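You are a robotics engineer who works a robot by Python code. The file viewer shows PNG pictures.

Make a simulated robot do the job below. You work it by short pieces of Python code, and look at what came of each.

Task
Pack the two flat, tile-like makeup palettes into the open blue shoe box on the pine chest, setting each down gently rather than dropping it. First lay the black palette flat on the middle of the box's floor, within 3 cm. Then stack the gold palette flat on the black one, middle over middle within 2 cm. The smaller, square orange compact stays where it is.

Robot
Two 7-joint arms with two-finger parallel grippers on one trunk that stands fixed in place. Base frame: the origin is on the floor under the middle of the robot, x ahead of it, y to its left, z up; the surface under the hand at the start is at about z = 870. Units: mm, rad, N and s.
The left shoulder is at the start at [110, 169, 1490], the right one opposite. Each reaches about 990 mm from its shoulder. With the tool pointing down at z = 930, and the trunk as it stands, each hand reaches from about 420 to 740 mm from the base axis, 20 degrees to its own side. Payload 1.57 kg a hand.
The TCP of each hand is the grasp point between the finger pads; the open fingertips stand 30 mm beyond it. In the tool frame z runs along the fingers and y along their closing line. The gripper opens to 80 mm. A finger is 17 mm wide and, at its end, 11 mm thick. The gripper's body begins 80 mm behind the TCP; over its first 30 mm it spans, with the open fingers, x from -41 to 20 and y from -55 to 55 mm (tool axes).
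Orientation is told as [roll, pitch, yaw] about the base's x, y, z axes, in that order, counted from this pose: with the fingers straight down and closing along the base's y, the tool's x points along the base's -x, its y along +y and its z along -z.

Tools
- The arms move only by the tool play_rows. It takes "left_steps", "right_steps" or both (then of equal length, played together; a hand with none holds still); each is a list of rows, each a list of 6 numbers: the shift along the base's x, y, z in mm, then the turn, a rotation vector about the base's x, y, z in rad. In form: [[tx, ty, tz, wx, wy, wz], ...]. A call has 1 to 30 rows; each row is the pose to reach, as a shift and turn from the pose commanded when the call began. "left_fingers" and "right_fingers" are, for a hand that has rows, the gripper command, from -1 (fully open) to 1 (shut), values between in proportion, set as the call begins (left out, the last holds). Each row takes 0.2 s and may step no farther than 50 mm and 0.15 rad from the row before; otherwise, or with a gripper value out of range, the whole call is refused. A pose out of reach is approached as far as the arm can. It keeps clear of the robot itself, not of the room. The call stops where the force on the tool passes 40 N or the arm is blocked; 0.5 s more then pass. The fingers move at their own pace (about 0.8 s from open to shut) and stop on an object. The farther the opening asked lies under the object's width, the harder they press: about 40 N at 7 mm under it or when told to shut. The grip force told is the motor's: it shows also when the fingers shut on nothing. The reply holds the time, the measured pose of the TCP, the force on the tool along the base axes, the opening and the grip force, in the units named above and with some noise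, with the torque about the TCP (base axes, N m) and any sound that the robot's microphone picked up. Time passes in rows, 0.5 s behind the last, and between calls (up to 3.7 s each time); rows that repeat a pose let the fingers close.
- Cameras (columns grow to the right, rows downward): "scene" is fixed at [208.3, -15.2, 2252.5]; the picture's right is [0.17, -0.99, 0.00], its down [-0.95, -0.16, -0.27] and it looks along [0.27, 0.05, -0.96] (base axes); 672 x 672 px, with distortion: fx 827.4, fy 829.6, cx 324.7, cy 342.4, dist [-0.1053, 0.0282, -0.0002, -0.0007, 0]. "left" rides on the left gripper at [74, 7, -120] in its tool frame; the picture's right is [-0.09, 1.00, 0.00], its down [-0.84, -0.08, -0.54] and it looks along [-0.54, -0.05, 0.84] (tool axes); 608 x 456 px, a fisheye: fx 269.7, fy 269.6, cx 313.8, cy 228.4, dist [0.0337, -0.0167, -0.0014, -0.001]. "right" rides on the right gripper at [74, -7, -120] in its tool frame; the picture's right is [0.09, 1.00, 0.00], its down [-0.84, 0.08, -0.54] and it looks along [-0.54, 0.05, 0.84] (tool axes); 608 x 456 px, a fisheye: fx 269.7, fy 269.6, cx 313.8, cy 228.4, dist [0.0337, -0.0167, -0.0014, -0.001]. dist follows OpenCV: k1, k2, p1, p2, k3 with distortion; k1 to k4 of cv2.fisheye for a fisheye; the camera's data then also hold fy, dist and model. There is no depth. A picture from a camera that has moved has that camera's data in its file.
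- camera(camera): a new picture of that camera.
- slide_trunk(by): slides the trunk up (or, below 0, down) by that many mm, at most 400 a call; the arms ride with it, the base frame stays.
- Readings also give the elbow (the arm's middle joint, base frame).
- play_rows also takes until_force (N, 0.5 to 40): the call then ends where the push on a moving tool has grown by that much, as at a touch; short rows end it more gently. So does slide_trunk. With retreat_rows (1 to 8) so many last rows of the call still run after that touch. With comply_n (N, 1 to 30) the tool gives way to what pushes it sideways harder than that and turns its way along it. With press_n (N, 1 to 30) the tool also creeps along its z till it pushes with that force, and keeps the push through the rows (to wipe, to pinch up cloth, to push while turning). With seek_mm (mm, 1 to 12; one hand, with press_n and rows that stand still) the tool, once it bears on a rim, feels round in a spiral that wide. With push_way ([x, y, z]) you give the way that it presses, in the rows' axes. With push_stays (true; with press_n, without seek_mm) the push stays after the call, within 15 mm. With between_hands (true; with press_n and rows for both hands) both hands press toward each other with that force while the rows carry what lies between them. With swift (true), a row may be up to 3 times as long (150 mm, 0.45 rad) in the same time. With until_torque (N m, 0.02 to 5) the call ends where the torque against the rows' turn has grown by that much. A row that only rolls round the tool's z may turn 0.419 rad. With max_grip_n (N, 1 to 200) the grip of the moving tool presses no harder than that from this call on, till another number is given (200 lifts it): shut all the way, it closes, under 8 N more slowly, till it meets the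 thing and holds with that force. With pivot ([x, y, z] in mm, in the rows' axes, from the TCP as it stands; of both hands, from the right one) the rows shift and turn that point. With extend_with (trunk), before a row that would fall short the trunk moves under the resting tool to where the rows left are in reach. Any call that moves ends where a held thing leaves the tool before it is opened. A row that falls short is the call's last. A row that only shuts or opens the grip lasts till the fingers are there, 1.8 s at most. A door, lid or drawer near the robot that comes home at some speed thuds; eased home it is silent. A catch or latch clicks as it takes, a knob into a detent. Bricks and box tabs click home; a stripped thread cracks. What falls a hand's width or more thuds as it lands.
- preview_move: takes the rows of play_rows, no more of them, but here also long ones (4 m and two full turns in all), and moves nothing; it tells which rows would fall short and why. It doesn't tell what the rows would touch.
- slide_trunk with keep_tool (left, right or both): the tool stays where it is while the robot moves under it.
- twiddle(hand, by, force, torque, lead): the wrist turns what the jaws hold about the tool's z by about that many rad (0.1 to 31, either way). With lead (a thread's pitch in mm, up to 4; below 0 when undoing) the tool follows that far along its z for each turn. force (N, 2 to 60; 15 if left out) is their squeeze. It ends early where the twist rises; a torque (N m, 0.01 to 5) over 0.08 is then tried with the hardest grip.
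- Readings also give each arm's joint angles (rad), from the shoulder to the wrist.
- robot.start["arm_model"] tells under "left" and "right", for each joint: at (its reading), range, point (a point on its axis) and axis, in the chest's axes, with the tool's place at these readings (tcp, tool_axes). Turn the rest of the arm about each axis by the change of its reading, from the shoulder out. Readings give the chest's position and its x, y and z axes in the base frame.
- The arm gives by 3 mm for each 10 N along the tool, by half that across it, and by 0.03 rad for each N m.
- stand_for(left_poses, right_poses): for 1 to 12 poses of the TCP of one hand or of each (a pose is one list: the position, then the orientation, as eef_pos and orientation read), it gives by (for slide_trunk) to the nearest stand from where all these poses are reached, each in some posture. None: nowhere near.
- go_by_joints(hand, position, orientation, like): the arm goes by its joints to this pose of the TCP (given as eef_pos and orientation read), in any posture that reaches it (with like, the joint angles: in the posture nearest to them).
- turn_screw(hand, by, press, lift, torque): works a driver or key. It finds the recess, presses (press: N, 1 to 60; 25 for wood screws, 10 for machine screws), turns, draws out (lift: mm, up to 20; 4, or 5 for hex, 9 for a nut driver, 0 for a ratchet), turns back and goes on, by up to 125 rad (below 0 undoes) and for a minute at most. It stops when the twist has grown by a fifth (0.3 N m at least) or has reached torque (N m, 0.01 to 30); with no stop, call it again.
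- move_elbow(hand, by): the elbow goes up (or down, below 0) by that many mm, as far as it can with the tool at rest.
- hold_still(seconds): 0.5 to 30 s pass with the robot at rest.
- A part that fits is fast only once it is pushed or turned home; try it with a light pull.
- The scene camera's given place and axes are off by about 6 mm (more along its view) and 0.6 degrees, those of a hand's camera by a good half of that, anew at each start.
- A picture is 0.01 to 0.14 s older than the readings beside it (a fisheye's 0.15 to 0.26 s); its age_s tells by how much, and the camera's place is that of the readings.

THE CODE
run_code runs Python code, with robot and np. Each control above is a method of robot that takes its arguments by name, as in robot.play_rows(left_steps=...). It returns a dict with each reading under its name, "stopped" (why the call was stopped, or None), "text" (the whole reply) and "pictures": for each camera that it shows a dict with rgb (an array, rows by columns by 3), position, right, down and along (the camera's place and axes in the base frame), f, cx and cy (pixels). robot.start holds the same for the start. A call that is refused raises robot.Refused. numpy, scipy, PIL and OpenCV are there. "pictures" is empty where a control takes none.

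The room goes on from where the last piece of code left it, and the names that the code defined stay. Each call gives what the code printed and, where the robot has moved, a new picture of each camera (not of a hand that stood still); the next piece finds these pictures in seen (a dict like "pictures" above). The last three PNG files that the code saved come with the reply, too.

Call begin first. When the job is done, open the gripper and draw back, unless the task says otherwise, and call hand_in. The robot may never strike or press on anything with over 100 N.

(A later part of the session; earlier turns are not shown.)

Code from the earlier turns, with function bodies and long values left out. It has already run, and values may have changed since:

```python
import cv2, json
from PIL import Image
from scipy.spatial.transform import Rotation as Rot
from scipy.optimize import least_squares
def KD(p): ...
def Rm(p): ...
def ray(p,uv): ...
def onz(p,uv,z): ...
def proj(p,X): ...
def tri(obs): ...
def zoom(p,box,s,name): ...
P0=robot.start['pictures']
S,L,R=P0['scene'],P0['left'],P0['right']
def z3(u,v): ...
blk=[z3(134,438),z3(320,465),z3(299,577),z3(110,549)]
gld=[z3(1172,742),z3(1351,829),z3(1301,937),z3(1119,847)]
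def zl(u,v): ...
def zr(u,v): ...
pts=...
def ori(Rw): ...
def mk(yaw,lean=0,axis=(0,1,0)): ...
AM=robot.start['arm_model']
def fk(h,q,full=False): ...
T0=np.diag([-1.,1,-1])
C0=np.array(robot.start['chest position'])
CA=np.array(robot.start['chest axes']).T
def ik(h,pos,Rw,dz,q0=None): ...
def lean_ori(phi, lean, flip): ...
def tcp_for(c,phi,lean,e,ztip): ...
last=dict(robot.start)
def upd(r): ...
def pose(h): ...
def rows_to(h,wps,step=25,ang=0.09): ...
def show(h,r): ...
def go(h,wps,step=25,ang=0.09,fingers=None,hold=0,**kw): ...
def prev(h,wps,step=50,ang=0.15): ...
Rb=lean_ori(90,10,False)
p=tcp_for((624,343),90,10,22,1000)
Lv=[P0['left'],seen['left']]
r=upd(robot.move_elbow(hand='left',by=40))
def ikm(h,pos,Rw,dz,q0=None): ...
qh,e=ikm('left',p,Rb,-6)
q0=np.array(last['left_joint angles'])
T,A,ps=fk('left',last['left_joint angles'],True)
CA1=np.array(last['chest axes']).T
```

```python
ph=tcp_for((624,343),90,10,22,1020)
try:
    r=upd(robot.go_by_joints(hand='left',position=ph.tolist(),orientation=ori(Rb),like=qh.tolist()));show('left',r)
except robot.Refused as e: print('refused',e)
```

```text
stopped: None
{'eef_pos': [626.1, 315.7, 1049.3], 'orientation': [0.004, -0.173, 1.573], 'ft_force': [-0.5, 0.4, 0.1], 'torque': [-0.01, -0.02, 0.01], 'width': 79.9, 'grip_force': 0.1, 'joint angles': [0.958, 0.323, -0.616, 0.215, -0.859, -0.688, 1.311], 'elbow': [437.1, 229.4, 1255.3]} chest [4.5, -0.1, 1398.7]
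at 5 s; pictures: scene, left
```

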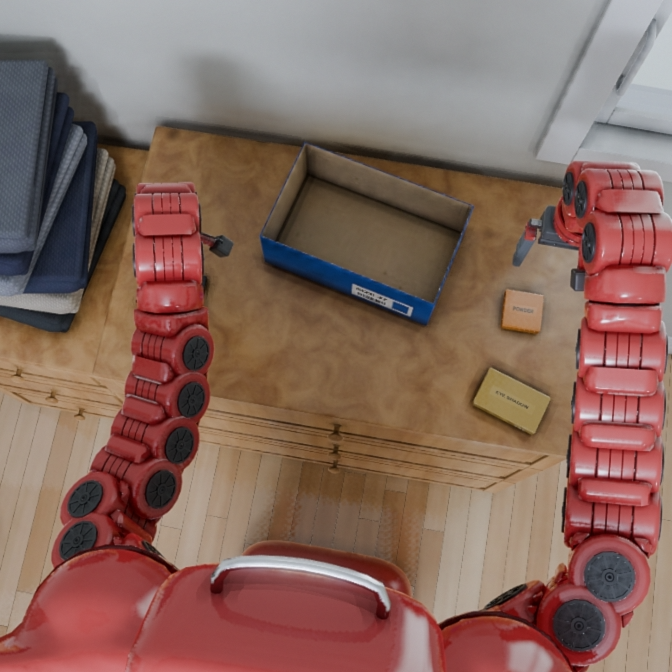

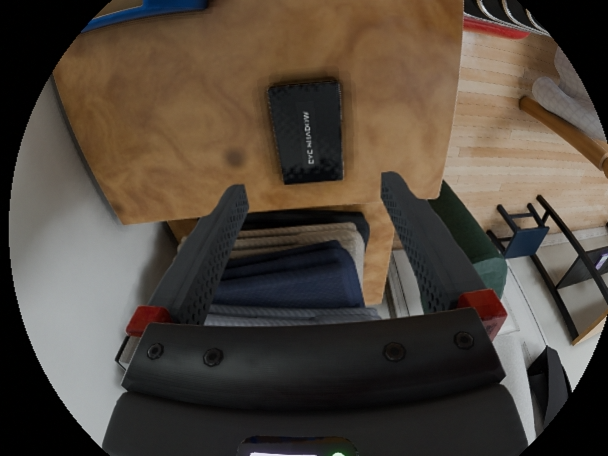

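```python
Lv.append(seen['left'])
zoom(Lv[2],(220,60,400,220),7,'l.png');zoom(Lv[1],(260,55,420,195),7,'l1.png')
prev('left',[(tcp_for((624,343),90,10,22,880),Rb)],step=10)
print(robot.camera(camera='right')['pictures']['right']['position'])
```

```text
every row is in reach
[ 594.7 -252.2 1316. ]
at 5 s; pictures: scene, l.png, l1.png
```

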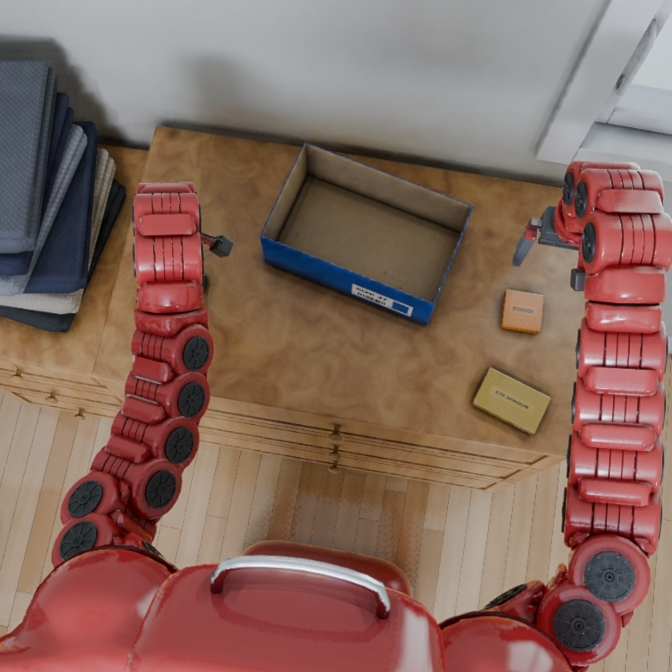

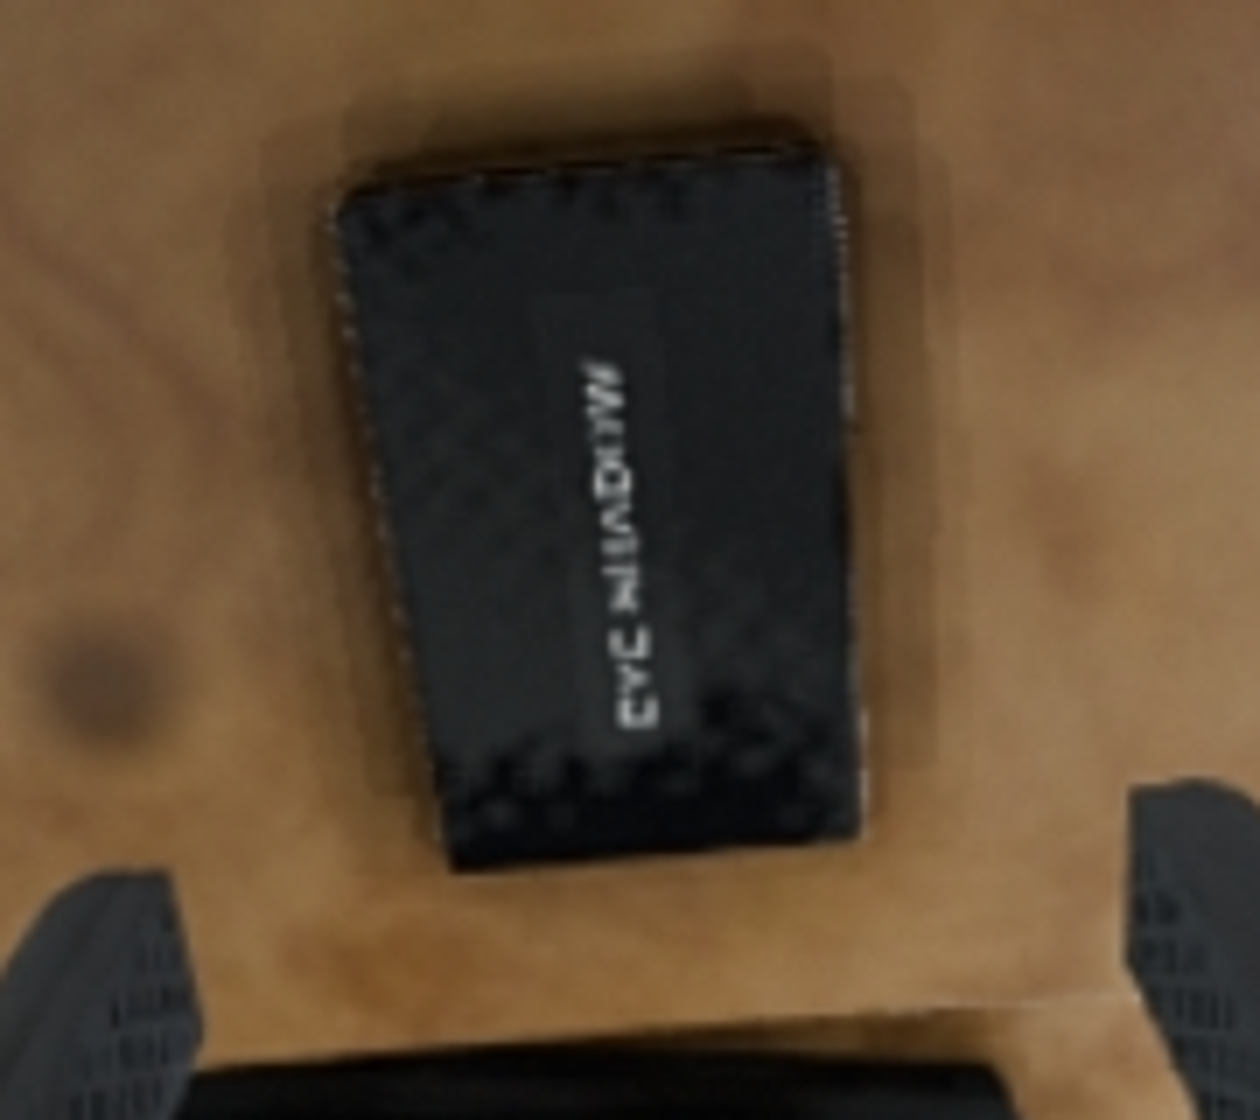

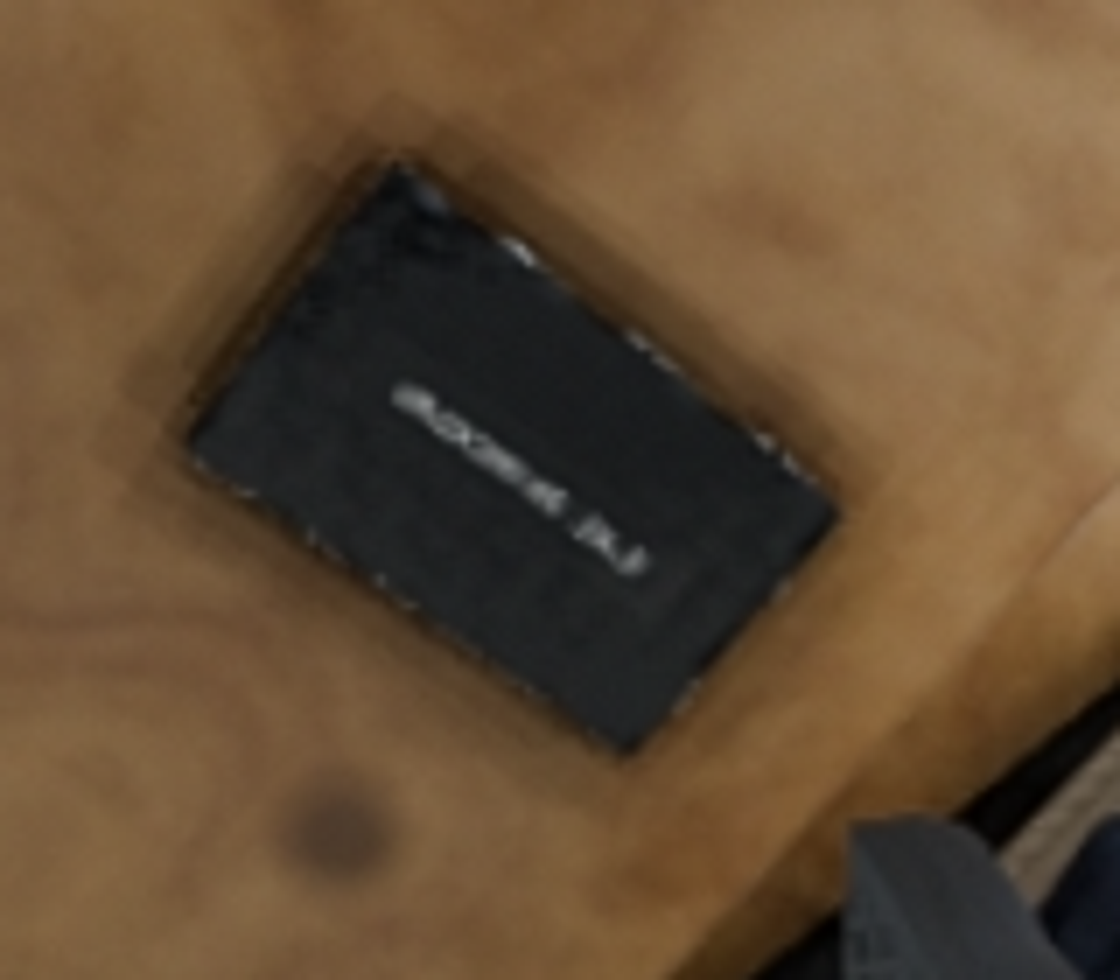

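```python
def Z(x0,y0,s): return lambda u,v:(x0+(u+.5)/s-.5,y0+(v+.5)/s-.5)
za=Z(220,60,7);zb=Z(260,55,7)
c2=[za(838,150),za(868,838),za(447,874),za(330,195)]
c1=[zb(400,163),zb(845,510),zb(627,760),zb(186,452)]
c0=[zl(1090,157),zl(1361,144),zl(1366,302),zl(1103,319)]
for a,b,c in zip(c0,c1,c2): print(tri([(Lv[0],a),(Lv[1],b),(Lv[2],c)]))
def rect(X):
    print(X.round(1),'sides',np.linalg.norm(X-np.roll(X,1,0),axis=1),'mid',X.mean(0))
    v=X[1]-X[0]+X[2]-X[3];print('dir01',np.degrees(np.arctan2(v[1],v[0])));v=X[3]-X[0]+X[2]-X[1];print('dir03',np.degrees(np.arctan2(v[1],v[0])))
rect(onz(Lv[2],c2,890));rect(onz(Lv[1],c1,890))
def tool2base(h,X):
    p,Rw=pose(h);return np.array(X,float)@(Rw.as_matrix()@T0).T+p
def base2tool(h,X):
    p,Rw=pose(h);return (np.array(X,float)-p)@(Rw.as_matrix()@T0)
tips=[[8.5,-40,30],[-8.5,-40,30],[8.5,40,30],[-8.5,40,30]]
print(proj(Lv[2],tool2base('left',tips)))
obs=[za(170,872),za(204,1040),za(1130,790),za(1126,960)];print(np.array(obs))
o=base2tool('left',Lv[2]['position']);dd=ray(Lv[2],obs)@(pose('left')[1].as_matrix()@T0);print(o,o+dd*((30-o[2])/dd[:,2])[:,None])
```

```text
(array([591.3, 287.6, 845.5]), [array([0.6, 0.7]), array([-0.3, -0.6]), array([ 0.9, -0.1])])
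(array([591.6, 405.5, 867.1]), [array([0.5, 1.2]), array([-0.2,  0.2]), array([ 2. , -0.7])])
(array([665.6, 405.1, 868.2]), [array([0.2, 2.2]), array([-0.3,  0.3]), array([ 3.6, -0.7])])
(array([669.4, 286.7, 848. ]), [array([0.7, 1.7]), array([-1.2, -0.5]), array([3.4, 0.1])])
[[596.6 278.1 890. ]
 [596.4 391.7 890. ]
 [666.7 391.6 890. ]
 [666.  277.1 890. ]] sides [ 69.504 113.579  70.317 114.457] mid [631.411 334.628 890.   ]
dir01 89.88969121185075
dir03 -0.41865779155540206
[[590.1 284.1 890. ]
 [590.2 396.3 890. ]
 [660.  396.4 890. ]
 [659.4 284.4 890. ]] sides [ 69.305 112.169  69.752 111.982] mid [624.924 340.286 890.   ]
dir01 89.82109565741554
dir03 0.13310193620301977
[[250.633 192.549]
 [255.975 216.008]
 [380.039 181.497]
 [379.409 205.917]]
[[243.857 184.143]
 [248.714 208.143]
 [381.    172.429]
 [380.429 196.714]]
[  74.773    5.587 -119.839] [[ 14.627 -43.118  30.   ]
 [ -2.252 -43.594  30.   ]
 [ 14.422  40.487  30.   ]
 [ -1.956  40.468  30.   ]]
at 5 s; pictures: none, as the robot has not moved
```

```python
Lp=[(np.array(robot.start['left_eef_pos']),Rot.from_euler('xyz',robot.start['left_orientation'])),(np.array([639.2,301.8,1140.8]),Rot.from_euler('xyz',[0.039,-0.074,0.728])),pose('left')]
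r=go('left',[(tcp_for((630,342),90,10,22,930),Rb)],step=12,hold=3)
Lv.append(robot.camera(camera='left')['pictures']['left']);Lp.append(pose('left'))
zoom(Lv[3],(210,60,420,270),5,'l.png')
```

```text
stopped: None
{'eef_pos': [627.7, 314.1, 960.3], 'orientation': [-0.002, -0.174, 1.571], 'ft_force': [1.2, -0.4, -0.3], 'mean force': [0.32, -0.02, 0.2], 'torque': [0.0, 0.02, 0.0], 'width': 79.9, 'grip_force': 0.1, 'joint angles': [0.873, 0.278, -0.522, 0.204, -0.833, -0.613, 1.323], 'elbow': [436.6, 222.8, 1200.3]} chest [3.4, -0.9, 1399.0]
  > left joints allow a turn about the tool's z of: [4.712, -1.745]
at 9 s; pictures: scene, left, l.png
```

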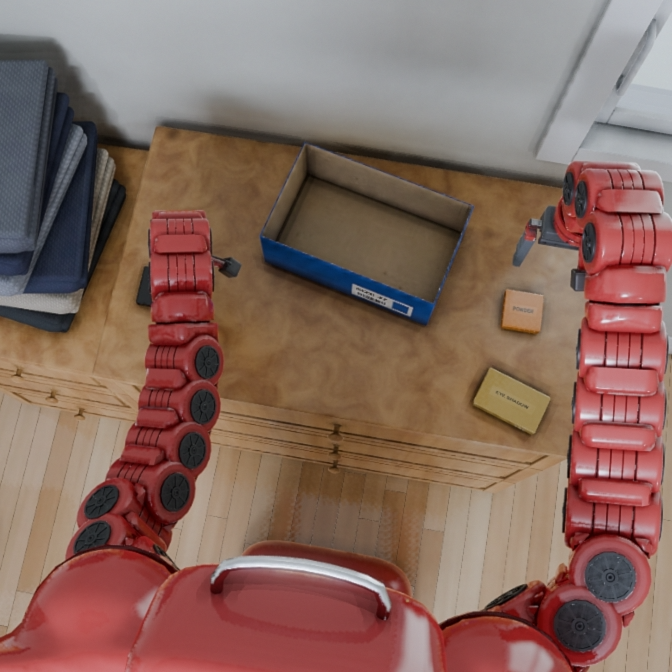

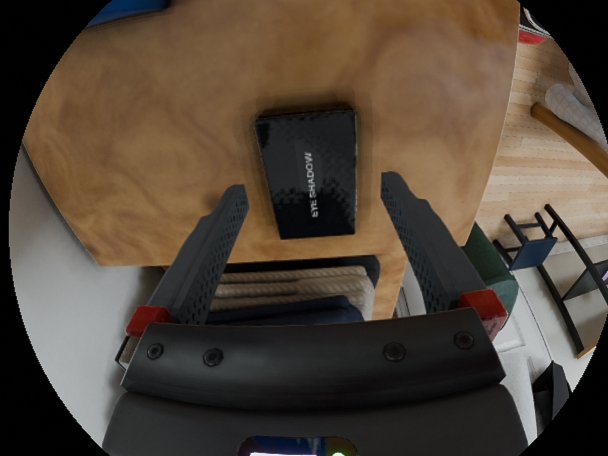

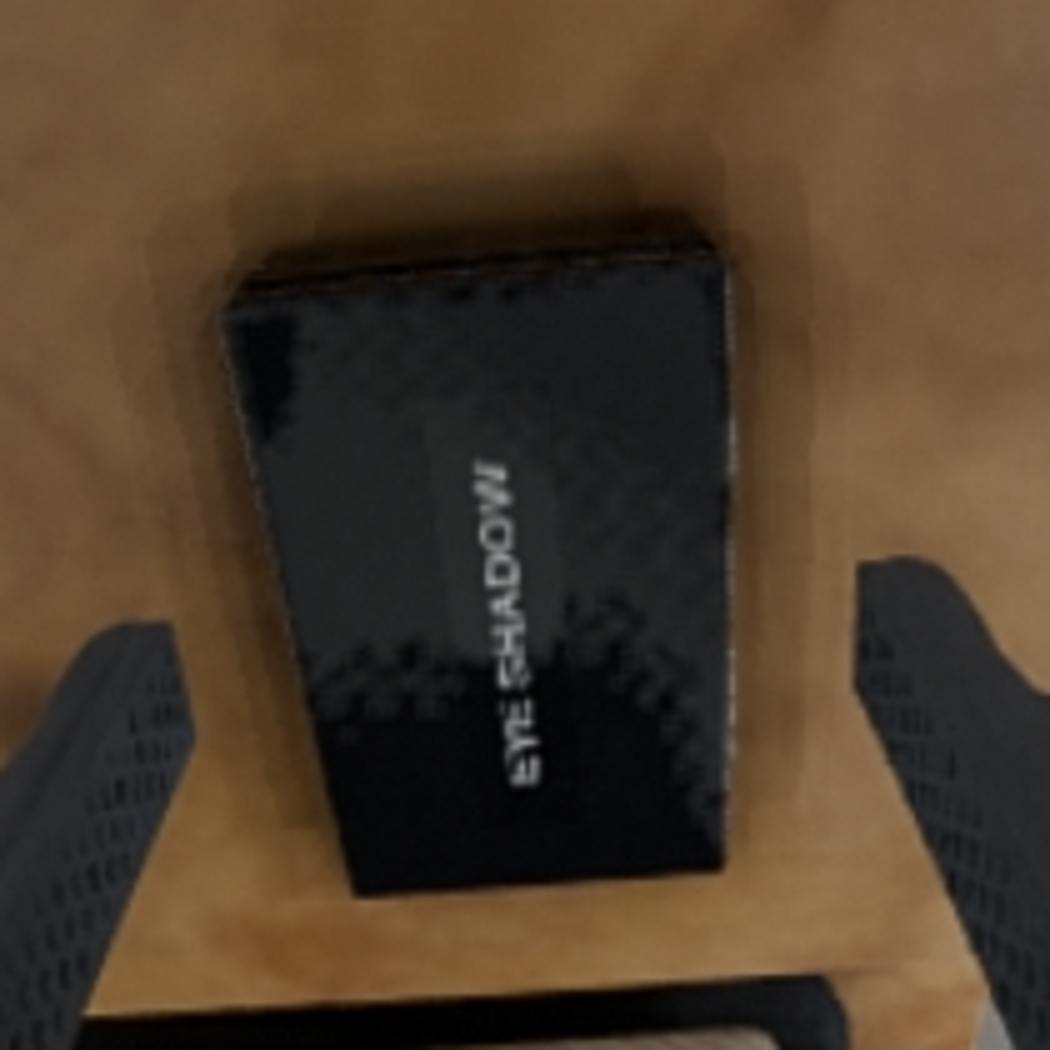

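```python
zc=Z(210,60,5)
c3=[zc(729,251),zc(727,873),zc(354,898),zc(221,309)]
obsL=[] # (cam name, picture, point name, uv)
def add(cam,p,name,uv): obsL.append((cam,p,name,np.array(uv,float)))
for v,cs in zip(Lv,(c0,c1,c2,c3)):
    for i,c in enumerate(cs): add('left',v,'b%d'%i,c)
for i,c in zip((2,3,0,1),blk): add('scene',S,'b%d'%i,c)
for n in('NR','NL','FL','FR','bNR'):
    a,b,c=pts[n];add('left',L,n,a);add('right',R,n,b);add('scene',S,n,c)
for n in('gold','org'):
    a,b,c=pts[n];add('left',L,n,a);add('right',R,n,b);add('scene',S,n,c)
a,b,c=pts['blk'];add('left',L,'blk',a);add('right',R,'blk',b);add('scene',S,'blk',c)
add('left',Lv[1],'NL',(180,131.5));add('left',Lv[1],'FL',(118.5,228.5))
add('left',L,'knot',zl(1282,418));add('left',Lv[1],'knot',zb(338,830));add('left',Lv[2],'knot',za(107,682));add('scene',S,'knot',z3(214,368));add('right',R,'knot',zr(1290,773))
add('left',L,'bNL',zl(908,440));add('scene',S,'bNL',z3(495,423));add('left',Lv[1],'bNL',(213,111))
gR=[zr(453,109),zr(372,268),zr(91,159)]
for i,(a,b) in enumerate(zip(gR,(gld[3],gld[0],gld[1]))): add('right',R,'g%d'%i,a);add('scene',S,'g%d'%i,b)
tipobs={'left':[(Lv[3],Lp[3],[zc(172,622),zc(196,742),zc(858,564),zc(855,688)])],
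 'right':[(R,(np.array(robot.start['right_eef_pos']),Rot.from_euler('xyz',robot.start['right_orientation'])),[(245.3,177.5),(245.3,201.5),zr(561,759),zr(543,858)])]}
def corr(p,e):
    q=dict(p);Rc=Rm(p);q['position']=p['position']+Rc@e[:3];R2=Rc@Rot.from_rotvec(e[3:]).as_matrix();q['right'],q['down'],q['along']=R2.T;return q
def bundle():
    names=sorted({o[2] for o in obsL});cams=['left','right','scene']
    X0=np.array([tri([(o[1],o[3]) for o in obsL if o[2]==n])[0] for n in names])
    def f(x):
        E={c:x[6*i:6*i+6]*[1,1,1,.01,.01,.01] for i,c in enumerate(cams)};X=x[21:].reshape(-1,3);res=[]
        for c,p,n,uv in obsL: res+=list((proj(corr(p,E[c]),X[names.index(n)])[0]-uv)/0.5)
        for c in tipobs:
            for p,(tp,Rw),uv in tipobs[c]:
                T=np.array([[8.5+x[20],-40-x[18],30+x[19]],[-8.5-x[20],-40-x[18],30+x[19]],[8.5+x[20],40+x[18],30+x[19]],[-8.5-x[20],40+x[18],30+x[19]]])@(Rw.as_matrix()@T0).T+tp
                res+=list(((proj(corr(p,E[c]),T)-uv)/0.8).ravel())
        res+=list(x[:12]/np.tile([3,3,3,.5,.5,.5],2))+list(x[12:18]/[6,6,10,.9,.9,.9])+list(x[18:21]/[1,1,.5])
        return np.array(res)
    s=least_squares(f,np.r_[np.zeros(21),X0.ravel()],loss='soft_l1');x=s.x
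    E={c:x[6*i:6*i+6]*[1,1,1,.01,.01,.01] for i,c in enumerate(cams)};X=dict(zip(names,x[21:].reshape(-1,3)))
    print('rms',np.sqrt(np.mean(s.fun**2)),E,x[18:21])
    for n in names: print(n,X[n].round(1))
    return E,X
E,X=bundle()
rect(np.array([X['b%d'%i] for i in range(4)]));rect(np.array([X[n] for n in('NR','NL','FL','FR')]))
```

```text
rms 1.068744161710687 {'left': array([ 2.795,  5.442,  6.64 ,  0.004, -0.004, -0.001]), 'right': array([ 0.145,  1.294,  4.012,  0.003, -0.001, -0.007]), 'scene': array([-1.609,  0.426, -6.358, -0.006, -0.008, -0.002])} [ 0.786 -0.057 -0.258]
FL [899.4 150.7 982. ]
FR [ 829.5 -151.7  983.5]
NL [715.5 191.5 983.3]
NR [ 646.6 -108.3  982.7]
b0 [595.5 287.3 884.2]
b1 [595.6 399.9 887.8]
b2 [665.2 400.8 886.4]
b3 [664.9 287.2 887.7]
bNL [715.8 193.7 867.1]
bNR [ 644.7 -109.   873.4]
blk [631.3 344.3 885.3]
g0 [ 518.3 -204.5  886.6]
g1 [ 584.2 -227.1  885.2]
g2 [ 549.6 -333.2  890.8]
gold [ 534.2 -269.4  887. ]
knot [721.2 366.5 867.4]
org [ 695.7 -270.8  886.5]
[[595.5 287.3 884.2]
 [595.6 399.9 887.8]
 [665.2 400.8 886.4]
 [664.9 287.2 887.7]] sides [ 69.52  112.737  69.613 113.624] mid [630.321 343.789 886.54 ]
dir01 89.90944432444694
dir03 0.3250498034439274
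[[ 646.6 -108.3  982.7]
 [ 715.5  191.5  983.3]
 [ 899.4  150.7  982. ]
 [ 829.5 -151.7  983.5]] sides [187.941 307.608 188.412 310.352] mid [772.762  20.557 982.901]
dir01 77.01438427292959
dir03 -12.927395472409378
at 9 s; pictures: none, as the robot has not moved
```

```python
ps_=robot.camera(camera='scene')['pictures']['scene'];pr_=robot.camera(camera='right')['pictures']['right']
zoom(ps_,(180,230,270,310),10,'s.png');zoom(pr_,(480,100,608,300),6,'r.png')
cl=corr(Lv[3],E['left'])['position'];print(cl,base2tool('left',cl))
print((proj(corr(ps_,E['scene']),cl)-[180,230]+.5)*10,(proj(corr(pr_,E['right']),cl)-[480,100]+.5)*6)
BC=np.array([772.8,20.6])
for h,phi,zts in (('left',-13,(878,1010)),('right',-13,(894,1010)),('right',0,(894,1010))):
  for lean,e in ((10,22),(10,28),(12,22),(12,28),(14,22),(16,22),(16,28),(18,22)):
    Rw=lean_ori(phi,lean,False)
    print(h,phi,lean,e,[robot.stand_for(**{h+'_poses':[list(tcp_for(BC+k*np.array([.974,-.225]),phi,lean,e,zt))+ori(Rw) for zt in zts]})['by'] for k in (0,10)])
```

```text
[ 620.757  229.02  1063.456] [  65.935    6.728 -116.341]
[[411.55  385.472]] [[786.384 492.462]]
left -13 10 22 [-200.0, None]
left -13 10 28 [-200.0, -100.0]
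left -13 12 22 [-200.0, -200.0]
left -13 12 28 [-200.0, -200.0]
left -13 14 22 [-200.0, -200.0]
left -13 16 22 [-200.0, -200.0]
left -13 16 28 [-200.0, -200.0]
left -13 18 22 [-200.0, -200.0]
right -13 10 22 [None, None]
right -13 10 28 [None, None]
right -13 12 22 [None, None]
right -13 12 28 [-100.0, None]
right -13 14 22 [-100.0, None]
right -13 16 22 [-200.0, -100.0]
right -13 16 28 [-200.0, -200.0]
right -13 18 22 [-200.0, -200.0]
right 0 10 22 [None, None]
right 0 10 28 [None, None]
right 0 12 22 [-100.0, None]
right 0 12 28 [-200.0, -100.0]
right 0 14 22 [-200.0, -100.0]
right 0 16 22 [-200.0, -200.0]
right 0 16 28 [-200.0, -200.0]
right 0 18 22 [-200.0, -200.0]
at 9 s; pictures: scene, s.png, r.png
```

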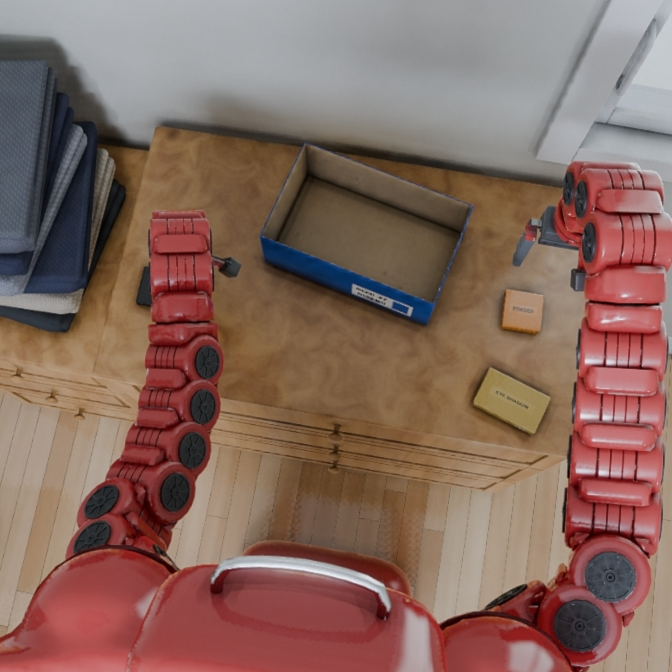

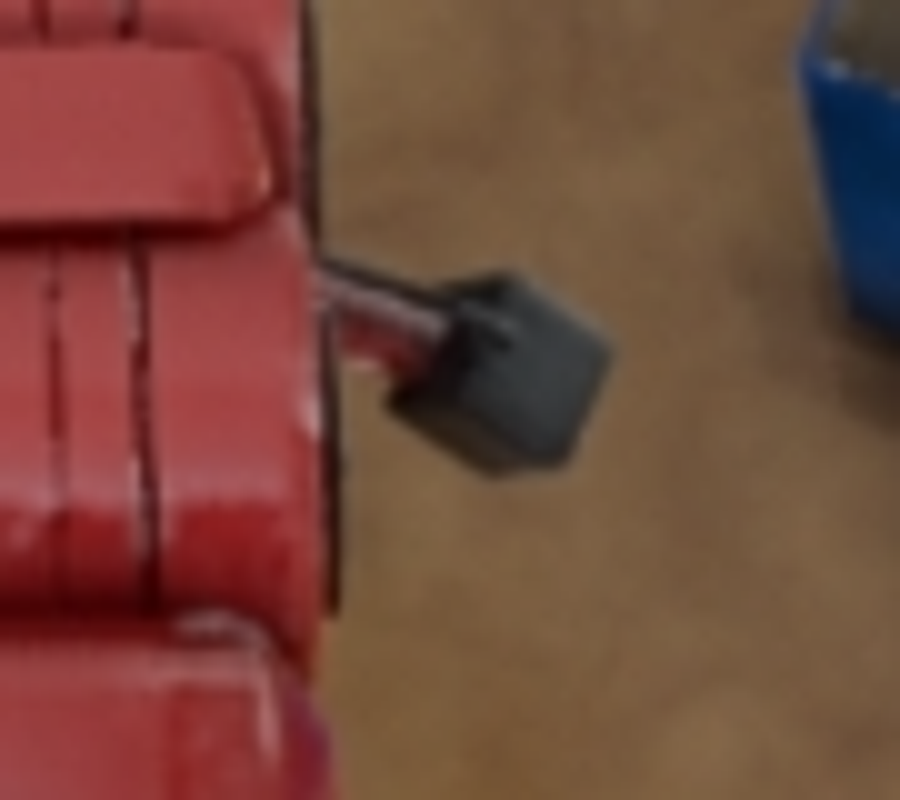

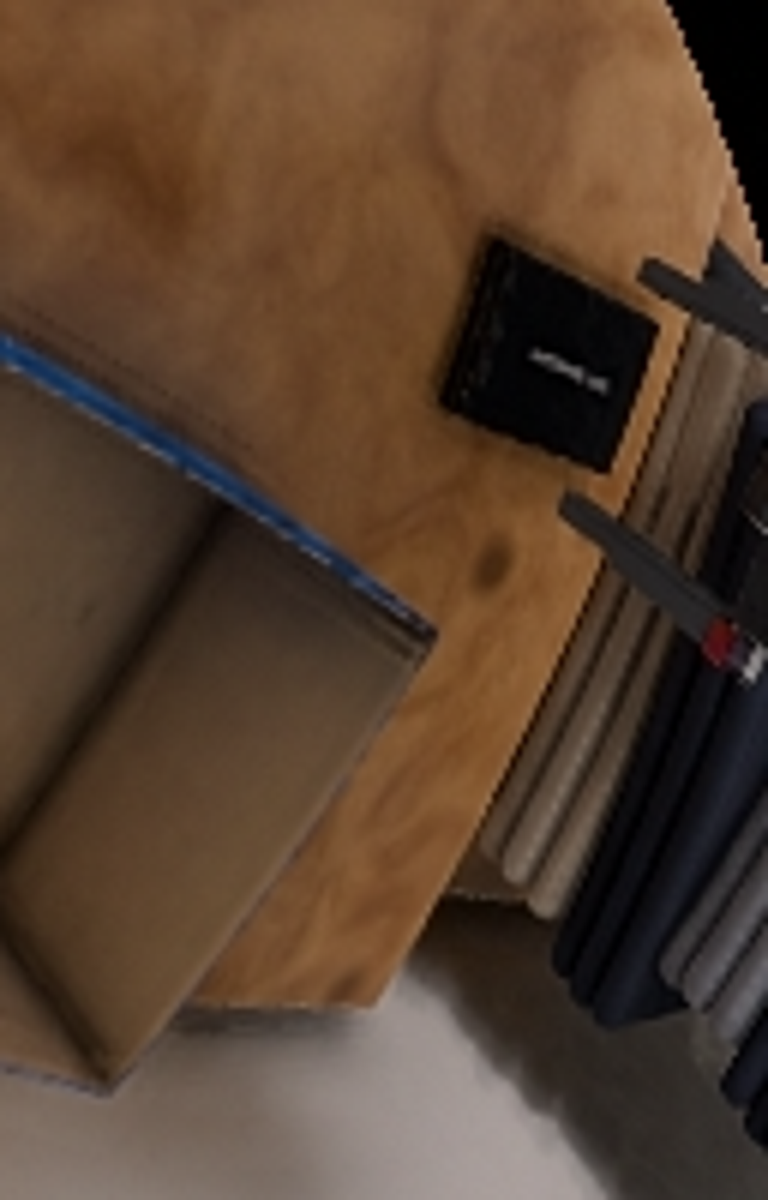

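```python
Rb=lean_ori(90,12,False);CB=(630.3,343.8)
r=go('left',[(tcp_for(CB,90,12,24,905),Rb)],step=8,hold=3)
r=go('left',[(tcp_for(CB,90,12,24,895),Rb)],step=5,hold=3)
print(tcp_for(CB,90,12,24,895))
v=robot.camera(camera='left')['pictures']['left'];Lv.append(v);Lp.append(pose('left'))
def overlay(p,box,s,name,polys):
    im=np.array(Image.fromarray(p['rgb']).crop(box).resize(((box[2]-box[0])*s,(box[3]-box[1])*s),Image.BICUBIC))
    im=(255*(im/255.)**0.7).astype(np.uint8)
    for P in polys:
        for u in (proj(p,P)-box[:2]+.5)*s-.5: cv2.drawMarker(im,(int(round(u[0])),int(round(u[1]))),(0,255,0),cv2.MARKER_CROSS,12,1)
    Image.fromarray(im).save(name)
overlay(corr(v,E['left']),(210,80,420,290),5,'l.png',[np.array([X['b%d'%i] for i in range(4)]),tool2base('left',tips)])
```

```text
stopped: None
{'eef_pos': [631.1, 315.4, 932.6], 'orientation': [0.001, -0.213, 1.569], 'ft_force': [0.8, 0.6, -0.2], 'mean force': [0.14, 0.3, 0.28], 'torque': [-0.02, -0.01, -0.01], 'width': 79.9, 'grip_force': 0.1, 'joint angles': [0.836, 0.278, -0.489, 0.183, -0.822, -0.583, 1.374], 'elbow': [437.8, 220.3, 1187.3]} chest [3.5, -0.9, 1399.0]
  > left joints allow a turn about the tool's z of: [4.712, -1.571]
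stopped: None
{'eef_pos': [629.9, 312.2, 926.4], 'orientation': [0.003, -0.213, 1.569], 'ft_force': [-0.6, -0.1, -0.1], 'mean force': [-0.23, 0.35, 0.25], 'torque': [-0.02, 0.04, 0.01], 'width': 79.9, 'grip_force': 0.1, 'joint angles': [0.829, 0.274, -0.483, 0.182, -0.822, -0.578, 1.379], 'elbow': [435.5, 223.0, 1182.6]} chest [3.5, -0.9, 1399.0]
  > left joints allow a turn about the tool's z of: [4.712, -1.571]
[630.3   313.563 924.344]
at 11 s; pictures: scene, left, l.png
```

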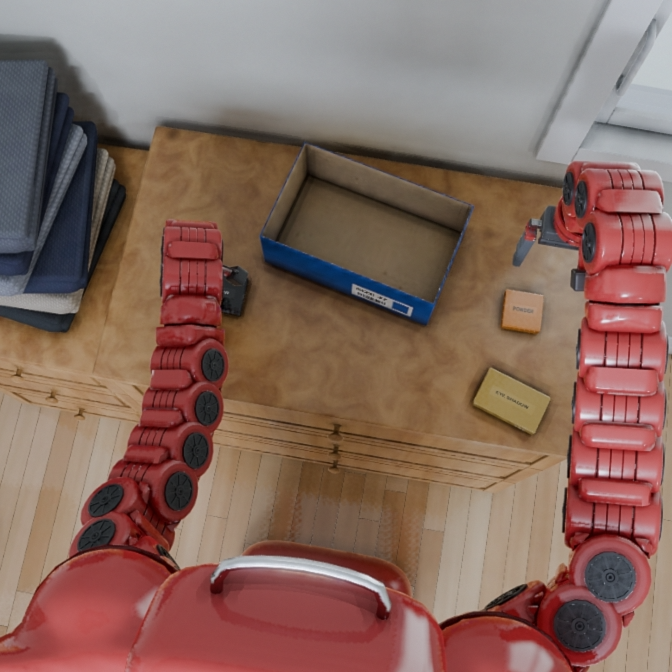

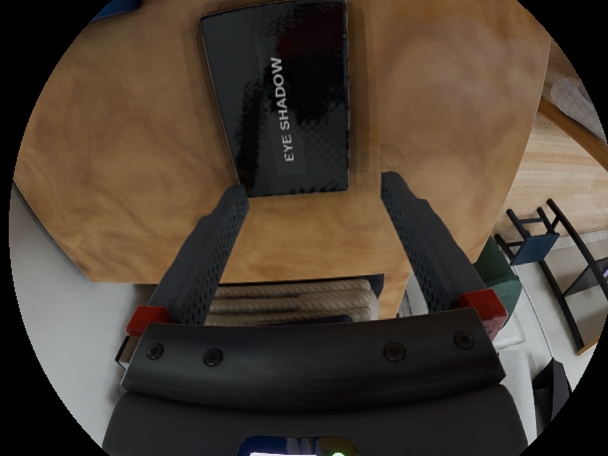

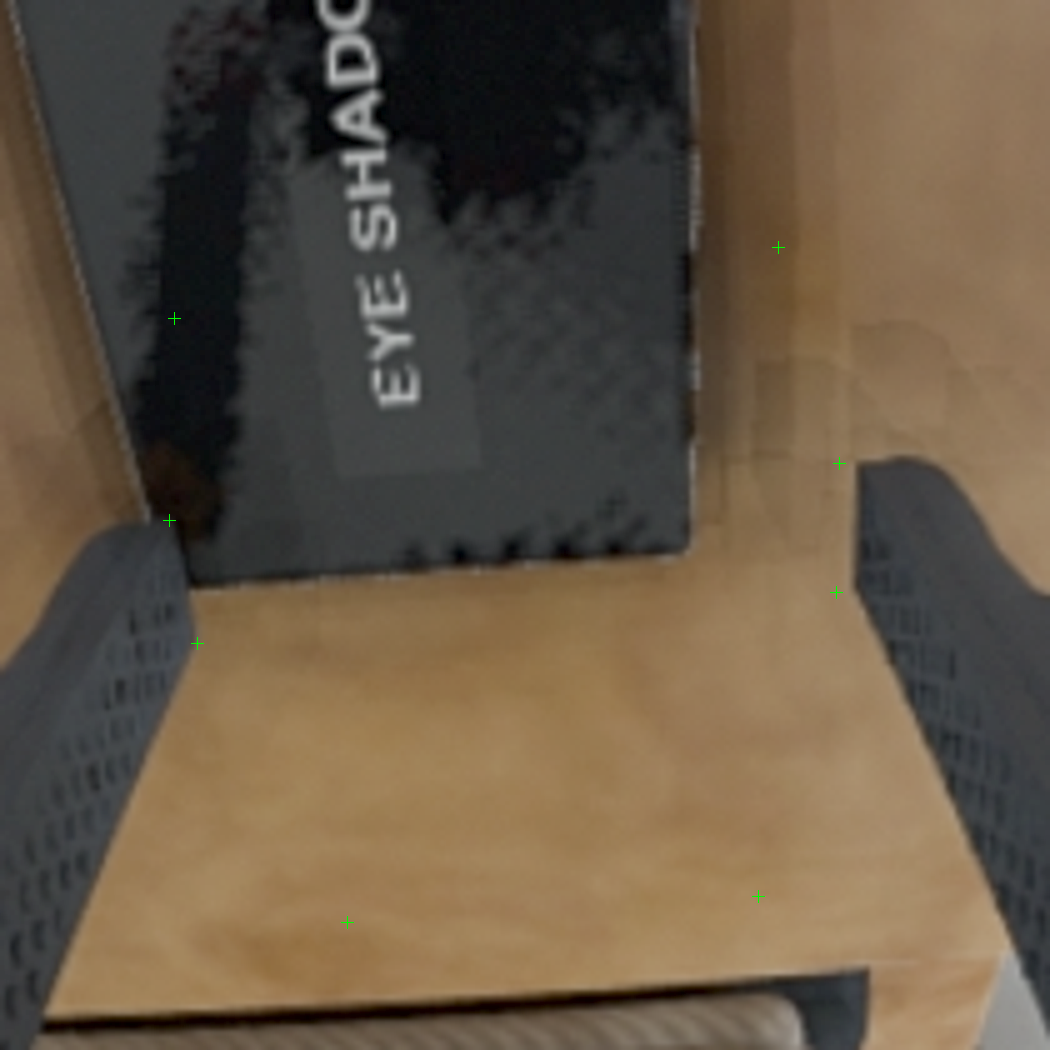

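```python
print(r['text'])
vc=corr(v,E['left'])
rect(onz(vc,[(346,-3),(347.5,190),(245,197),(199,17)],886.5))
p0,_=pose('left')
r=go('left',[(p0+[0,0,80],Rb)],step=12,hold=3)
v=robot.camera(camera='left')['pictures']['left'];s2=robot.camera(camera='scene')['pictures']['scene']
zoom(v,(200,0,410,210),5,'l.png');zoom(s2,(100,120,580,460),3,'s.png')
```

```text
clock: 11.3
left_eef_pos: [629.9, 312.2, 926.4]
left_orientation: [0.003, -0.213, 1.569]
left_ft_force: [-0.6, -0.1, -0.1]
left_mean force: [-0.23, 0.35, 0.25]
left_torque: [-0.02, 0.04, 0.01]
left_width: 79.9
left_grip_force: 0.1
left_joint angles: [0.829, 0.274, -0.483, 0.182, -0.822, -0.578, 1.379]
left_elbow: [435.5, 223.0, 1182.6]
right_eef_pos: [668.0, -247.0, 1196.0]
right_orientation: [-0.001, 0.002, 0.0]
right_ft_force: [0.1, 0.4, 0.1]
right_mean force: [-0.03, -0.38, 0.17]
right_torque: [0.0, 0.01, 0.02]
right_width: 80.0
right_grip_force: 0.1
right_joint angles: [0.883, 0.63, -0.475, 0.056, 0.281, -0.656, 0.154]
right_elbow: [474.0, -274.7, 1429.8]
left joints allow a turn about the tool's z of: [4.712, -1.571]
trunk travel left (down, up): [-797.0, 93.0]
chest position: [3.5, -0.9, 1399.0]
chest axes: [[1.0, 0.0, -0.0033], [0.0, 1.0, 0.0001], [0.0033, -0.0001, 1.0]]
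[[603.4 214.4 886.5]
 [606.8 328.6 886.5]
 [674.8 326.8 886.5]
 [673.4 212.7 886.5]] sides [ 70.043 114.273  68.058 114.065] mid [639.602 270.615 886.5  ]
dir01 88.81480981930939
dir03 -1.4073643722949492
stopped: None
{'eef_pos': [628.3, 313.0, 1005.4], 'orientation': [-0.003, -0.206, 1.572], 'ft_force': [-0.6, 0.7, -1.0], 'mean force': [-0.53, 0.41, 0.59], 'torque': [0.01, -0.04, -0.05], 'width': 79.9, 'grip_force': 0.1, 'joint angles': [0.826, 0.29, -0.546, 0.237, -0.915, -0.658, 1.269], 'elbow': [441.4, 212.3, 1221.9]} chest [5.1, -0.5, 1395.0]
  > left joints allow a turn about the tool's z of: [4.363, -1.745]
at 13 s; pictures: scene, left, l.png, s.png
```

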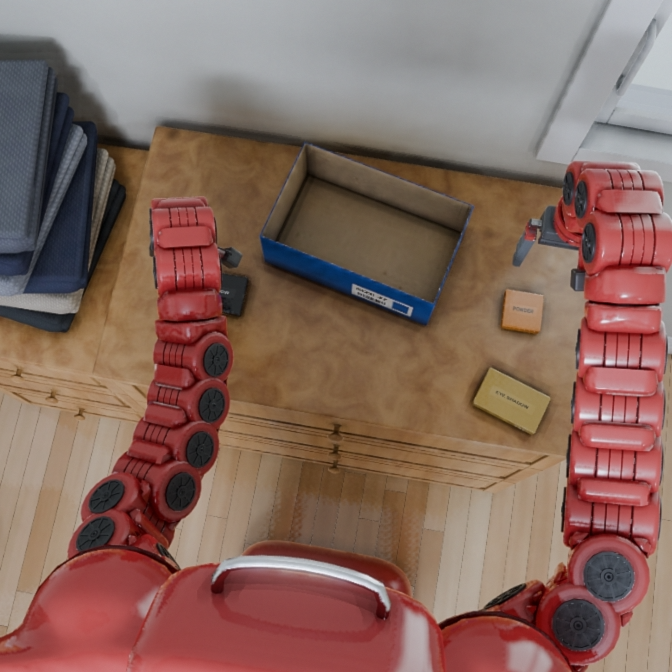

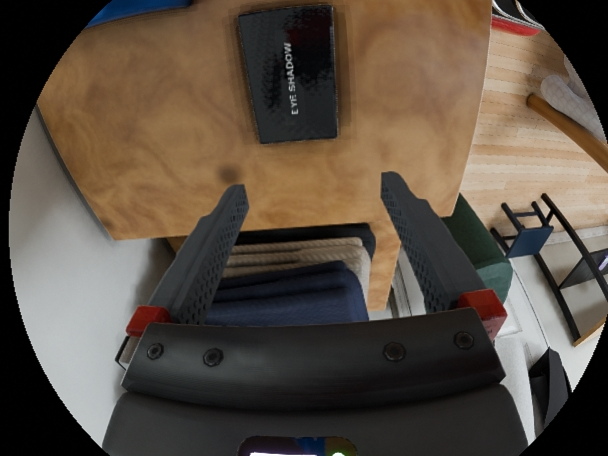

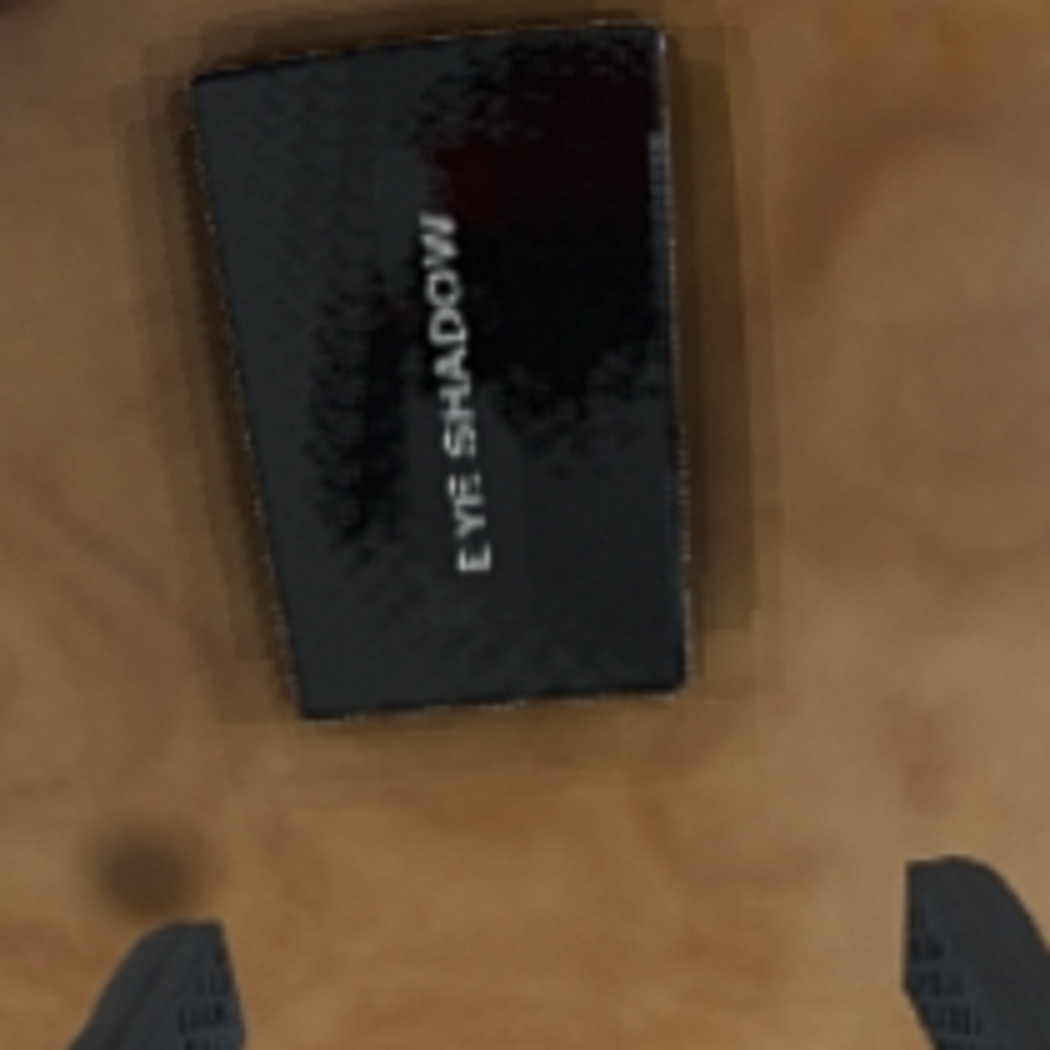

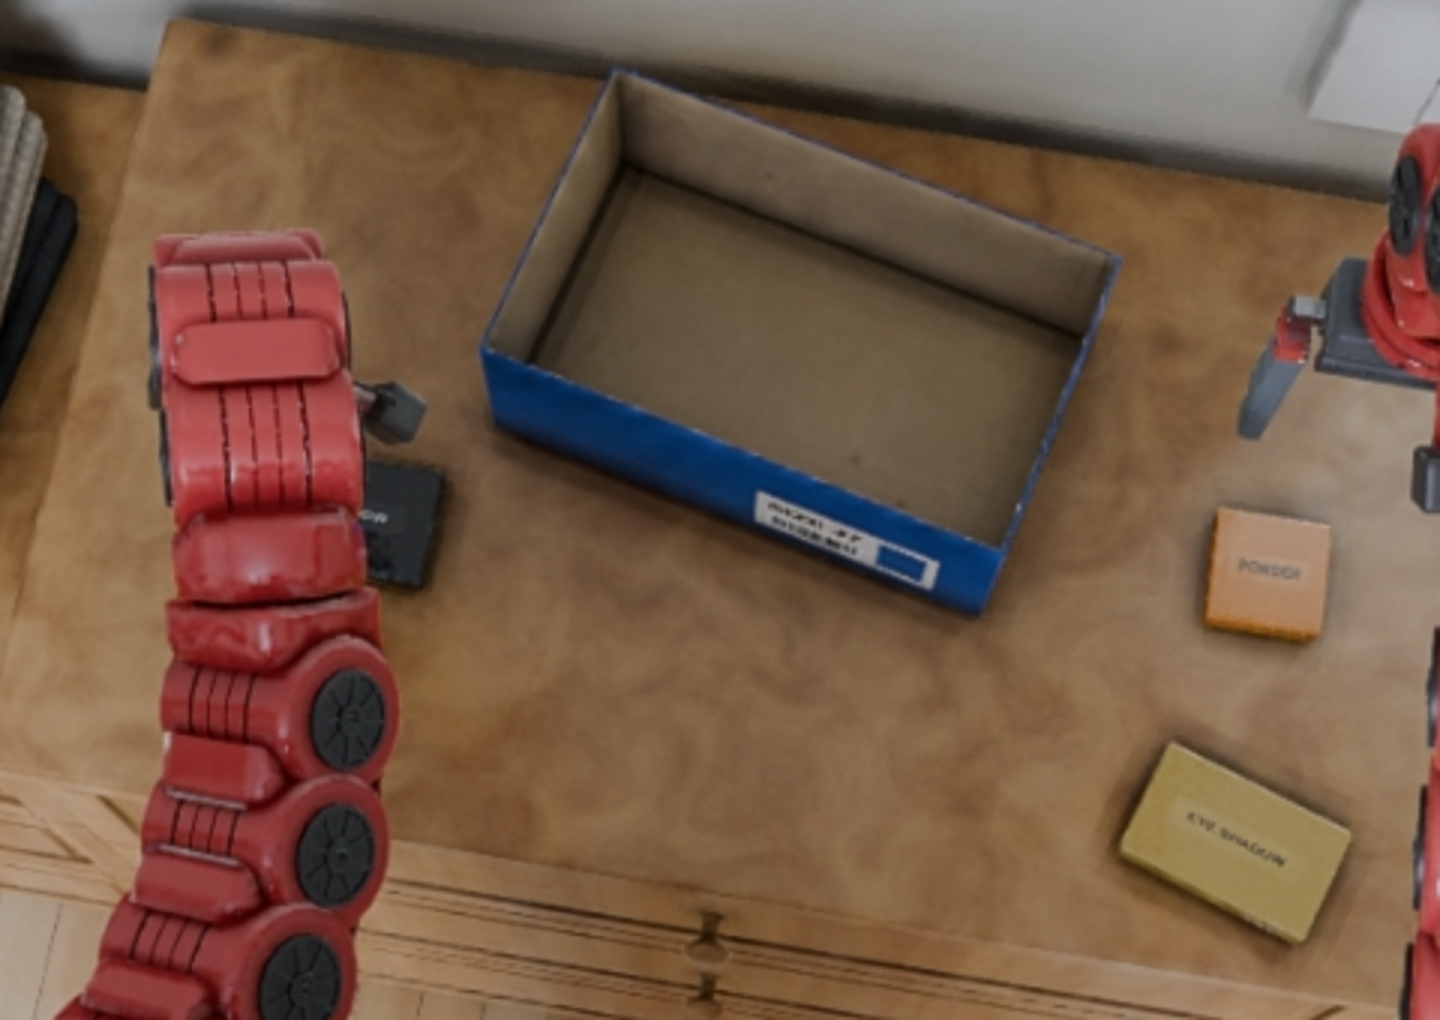

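```python
zd=Z(200,0,5)
c5=[zd(664,17),zd(690,691),zd(303,723),zd(187,72)]
Xb=onz(corr(v,E['left']),c5,886.5);rect(Xb)
CB=Xb.mean(0)[:2];phb=89.2
Rb=lean_ori(phb,12,False)
wp=[(tcp_for(CB,phb,12,24,960),Rb),(tcp_for(CB,phb,12,24,900),Rb)]
prev('left',wp,step=10)
r=go('left',wp,step=9,hold=3,until_force=5)
print(wp[-1][0])
v=robot.camera(camera='left')['pictures']['left']
overlay(corr(v,E['left']),(210,80,420,290),5,'l.png',[Xb,tool2base('left',tips)])
```

```text
[[603.6 213.8 886.5]
 [606.4 329.1 886.5]
 [676.1 327.8 886.5]
 [673.8 212.5 886.5]] sides [ 70.281 115.277  69.75  115.362] mid [639.982 270.808 886.5  ]
dir01 88.72792928092792
dir03 -1.073670869942269
every row is in reach
stopped: None
{'eef_pos': [640.7, 240.4, 928.7], 'orientation': [0.0, -0.208, 1.556], 'ft_force': [0.3, -0.2, 0.7], 'mean force': [-0.42, 0.11, -0.23], 'torque': [-0.02, -0.02, -0.03], 'width': 79.9, 'grip_force': 0.1, 'joint angles': [0.667, 0.278, -0.473, 0.192, -0.808, -0.597, 1.484], 'elbow': [440.2, 172.1, 1182.6]} chest [5.1, -0.7, 1395.0]
  > left joints allow a turn about the tool's z of: [4.887, -1.571]
[639.56  240.573 929.344]
at 20 s; pictures: scene, left, l.png
```

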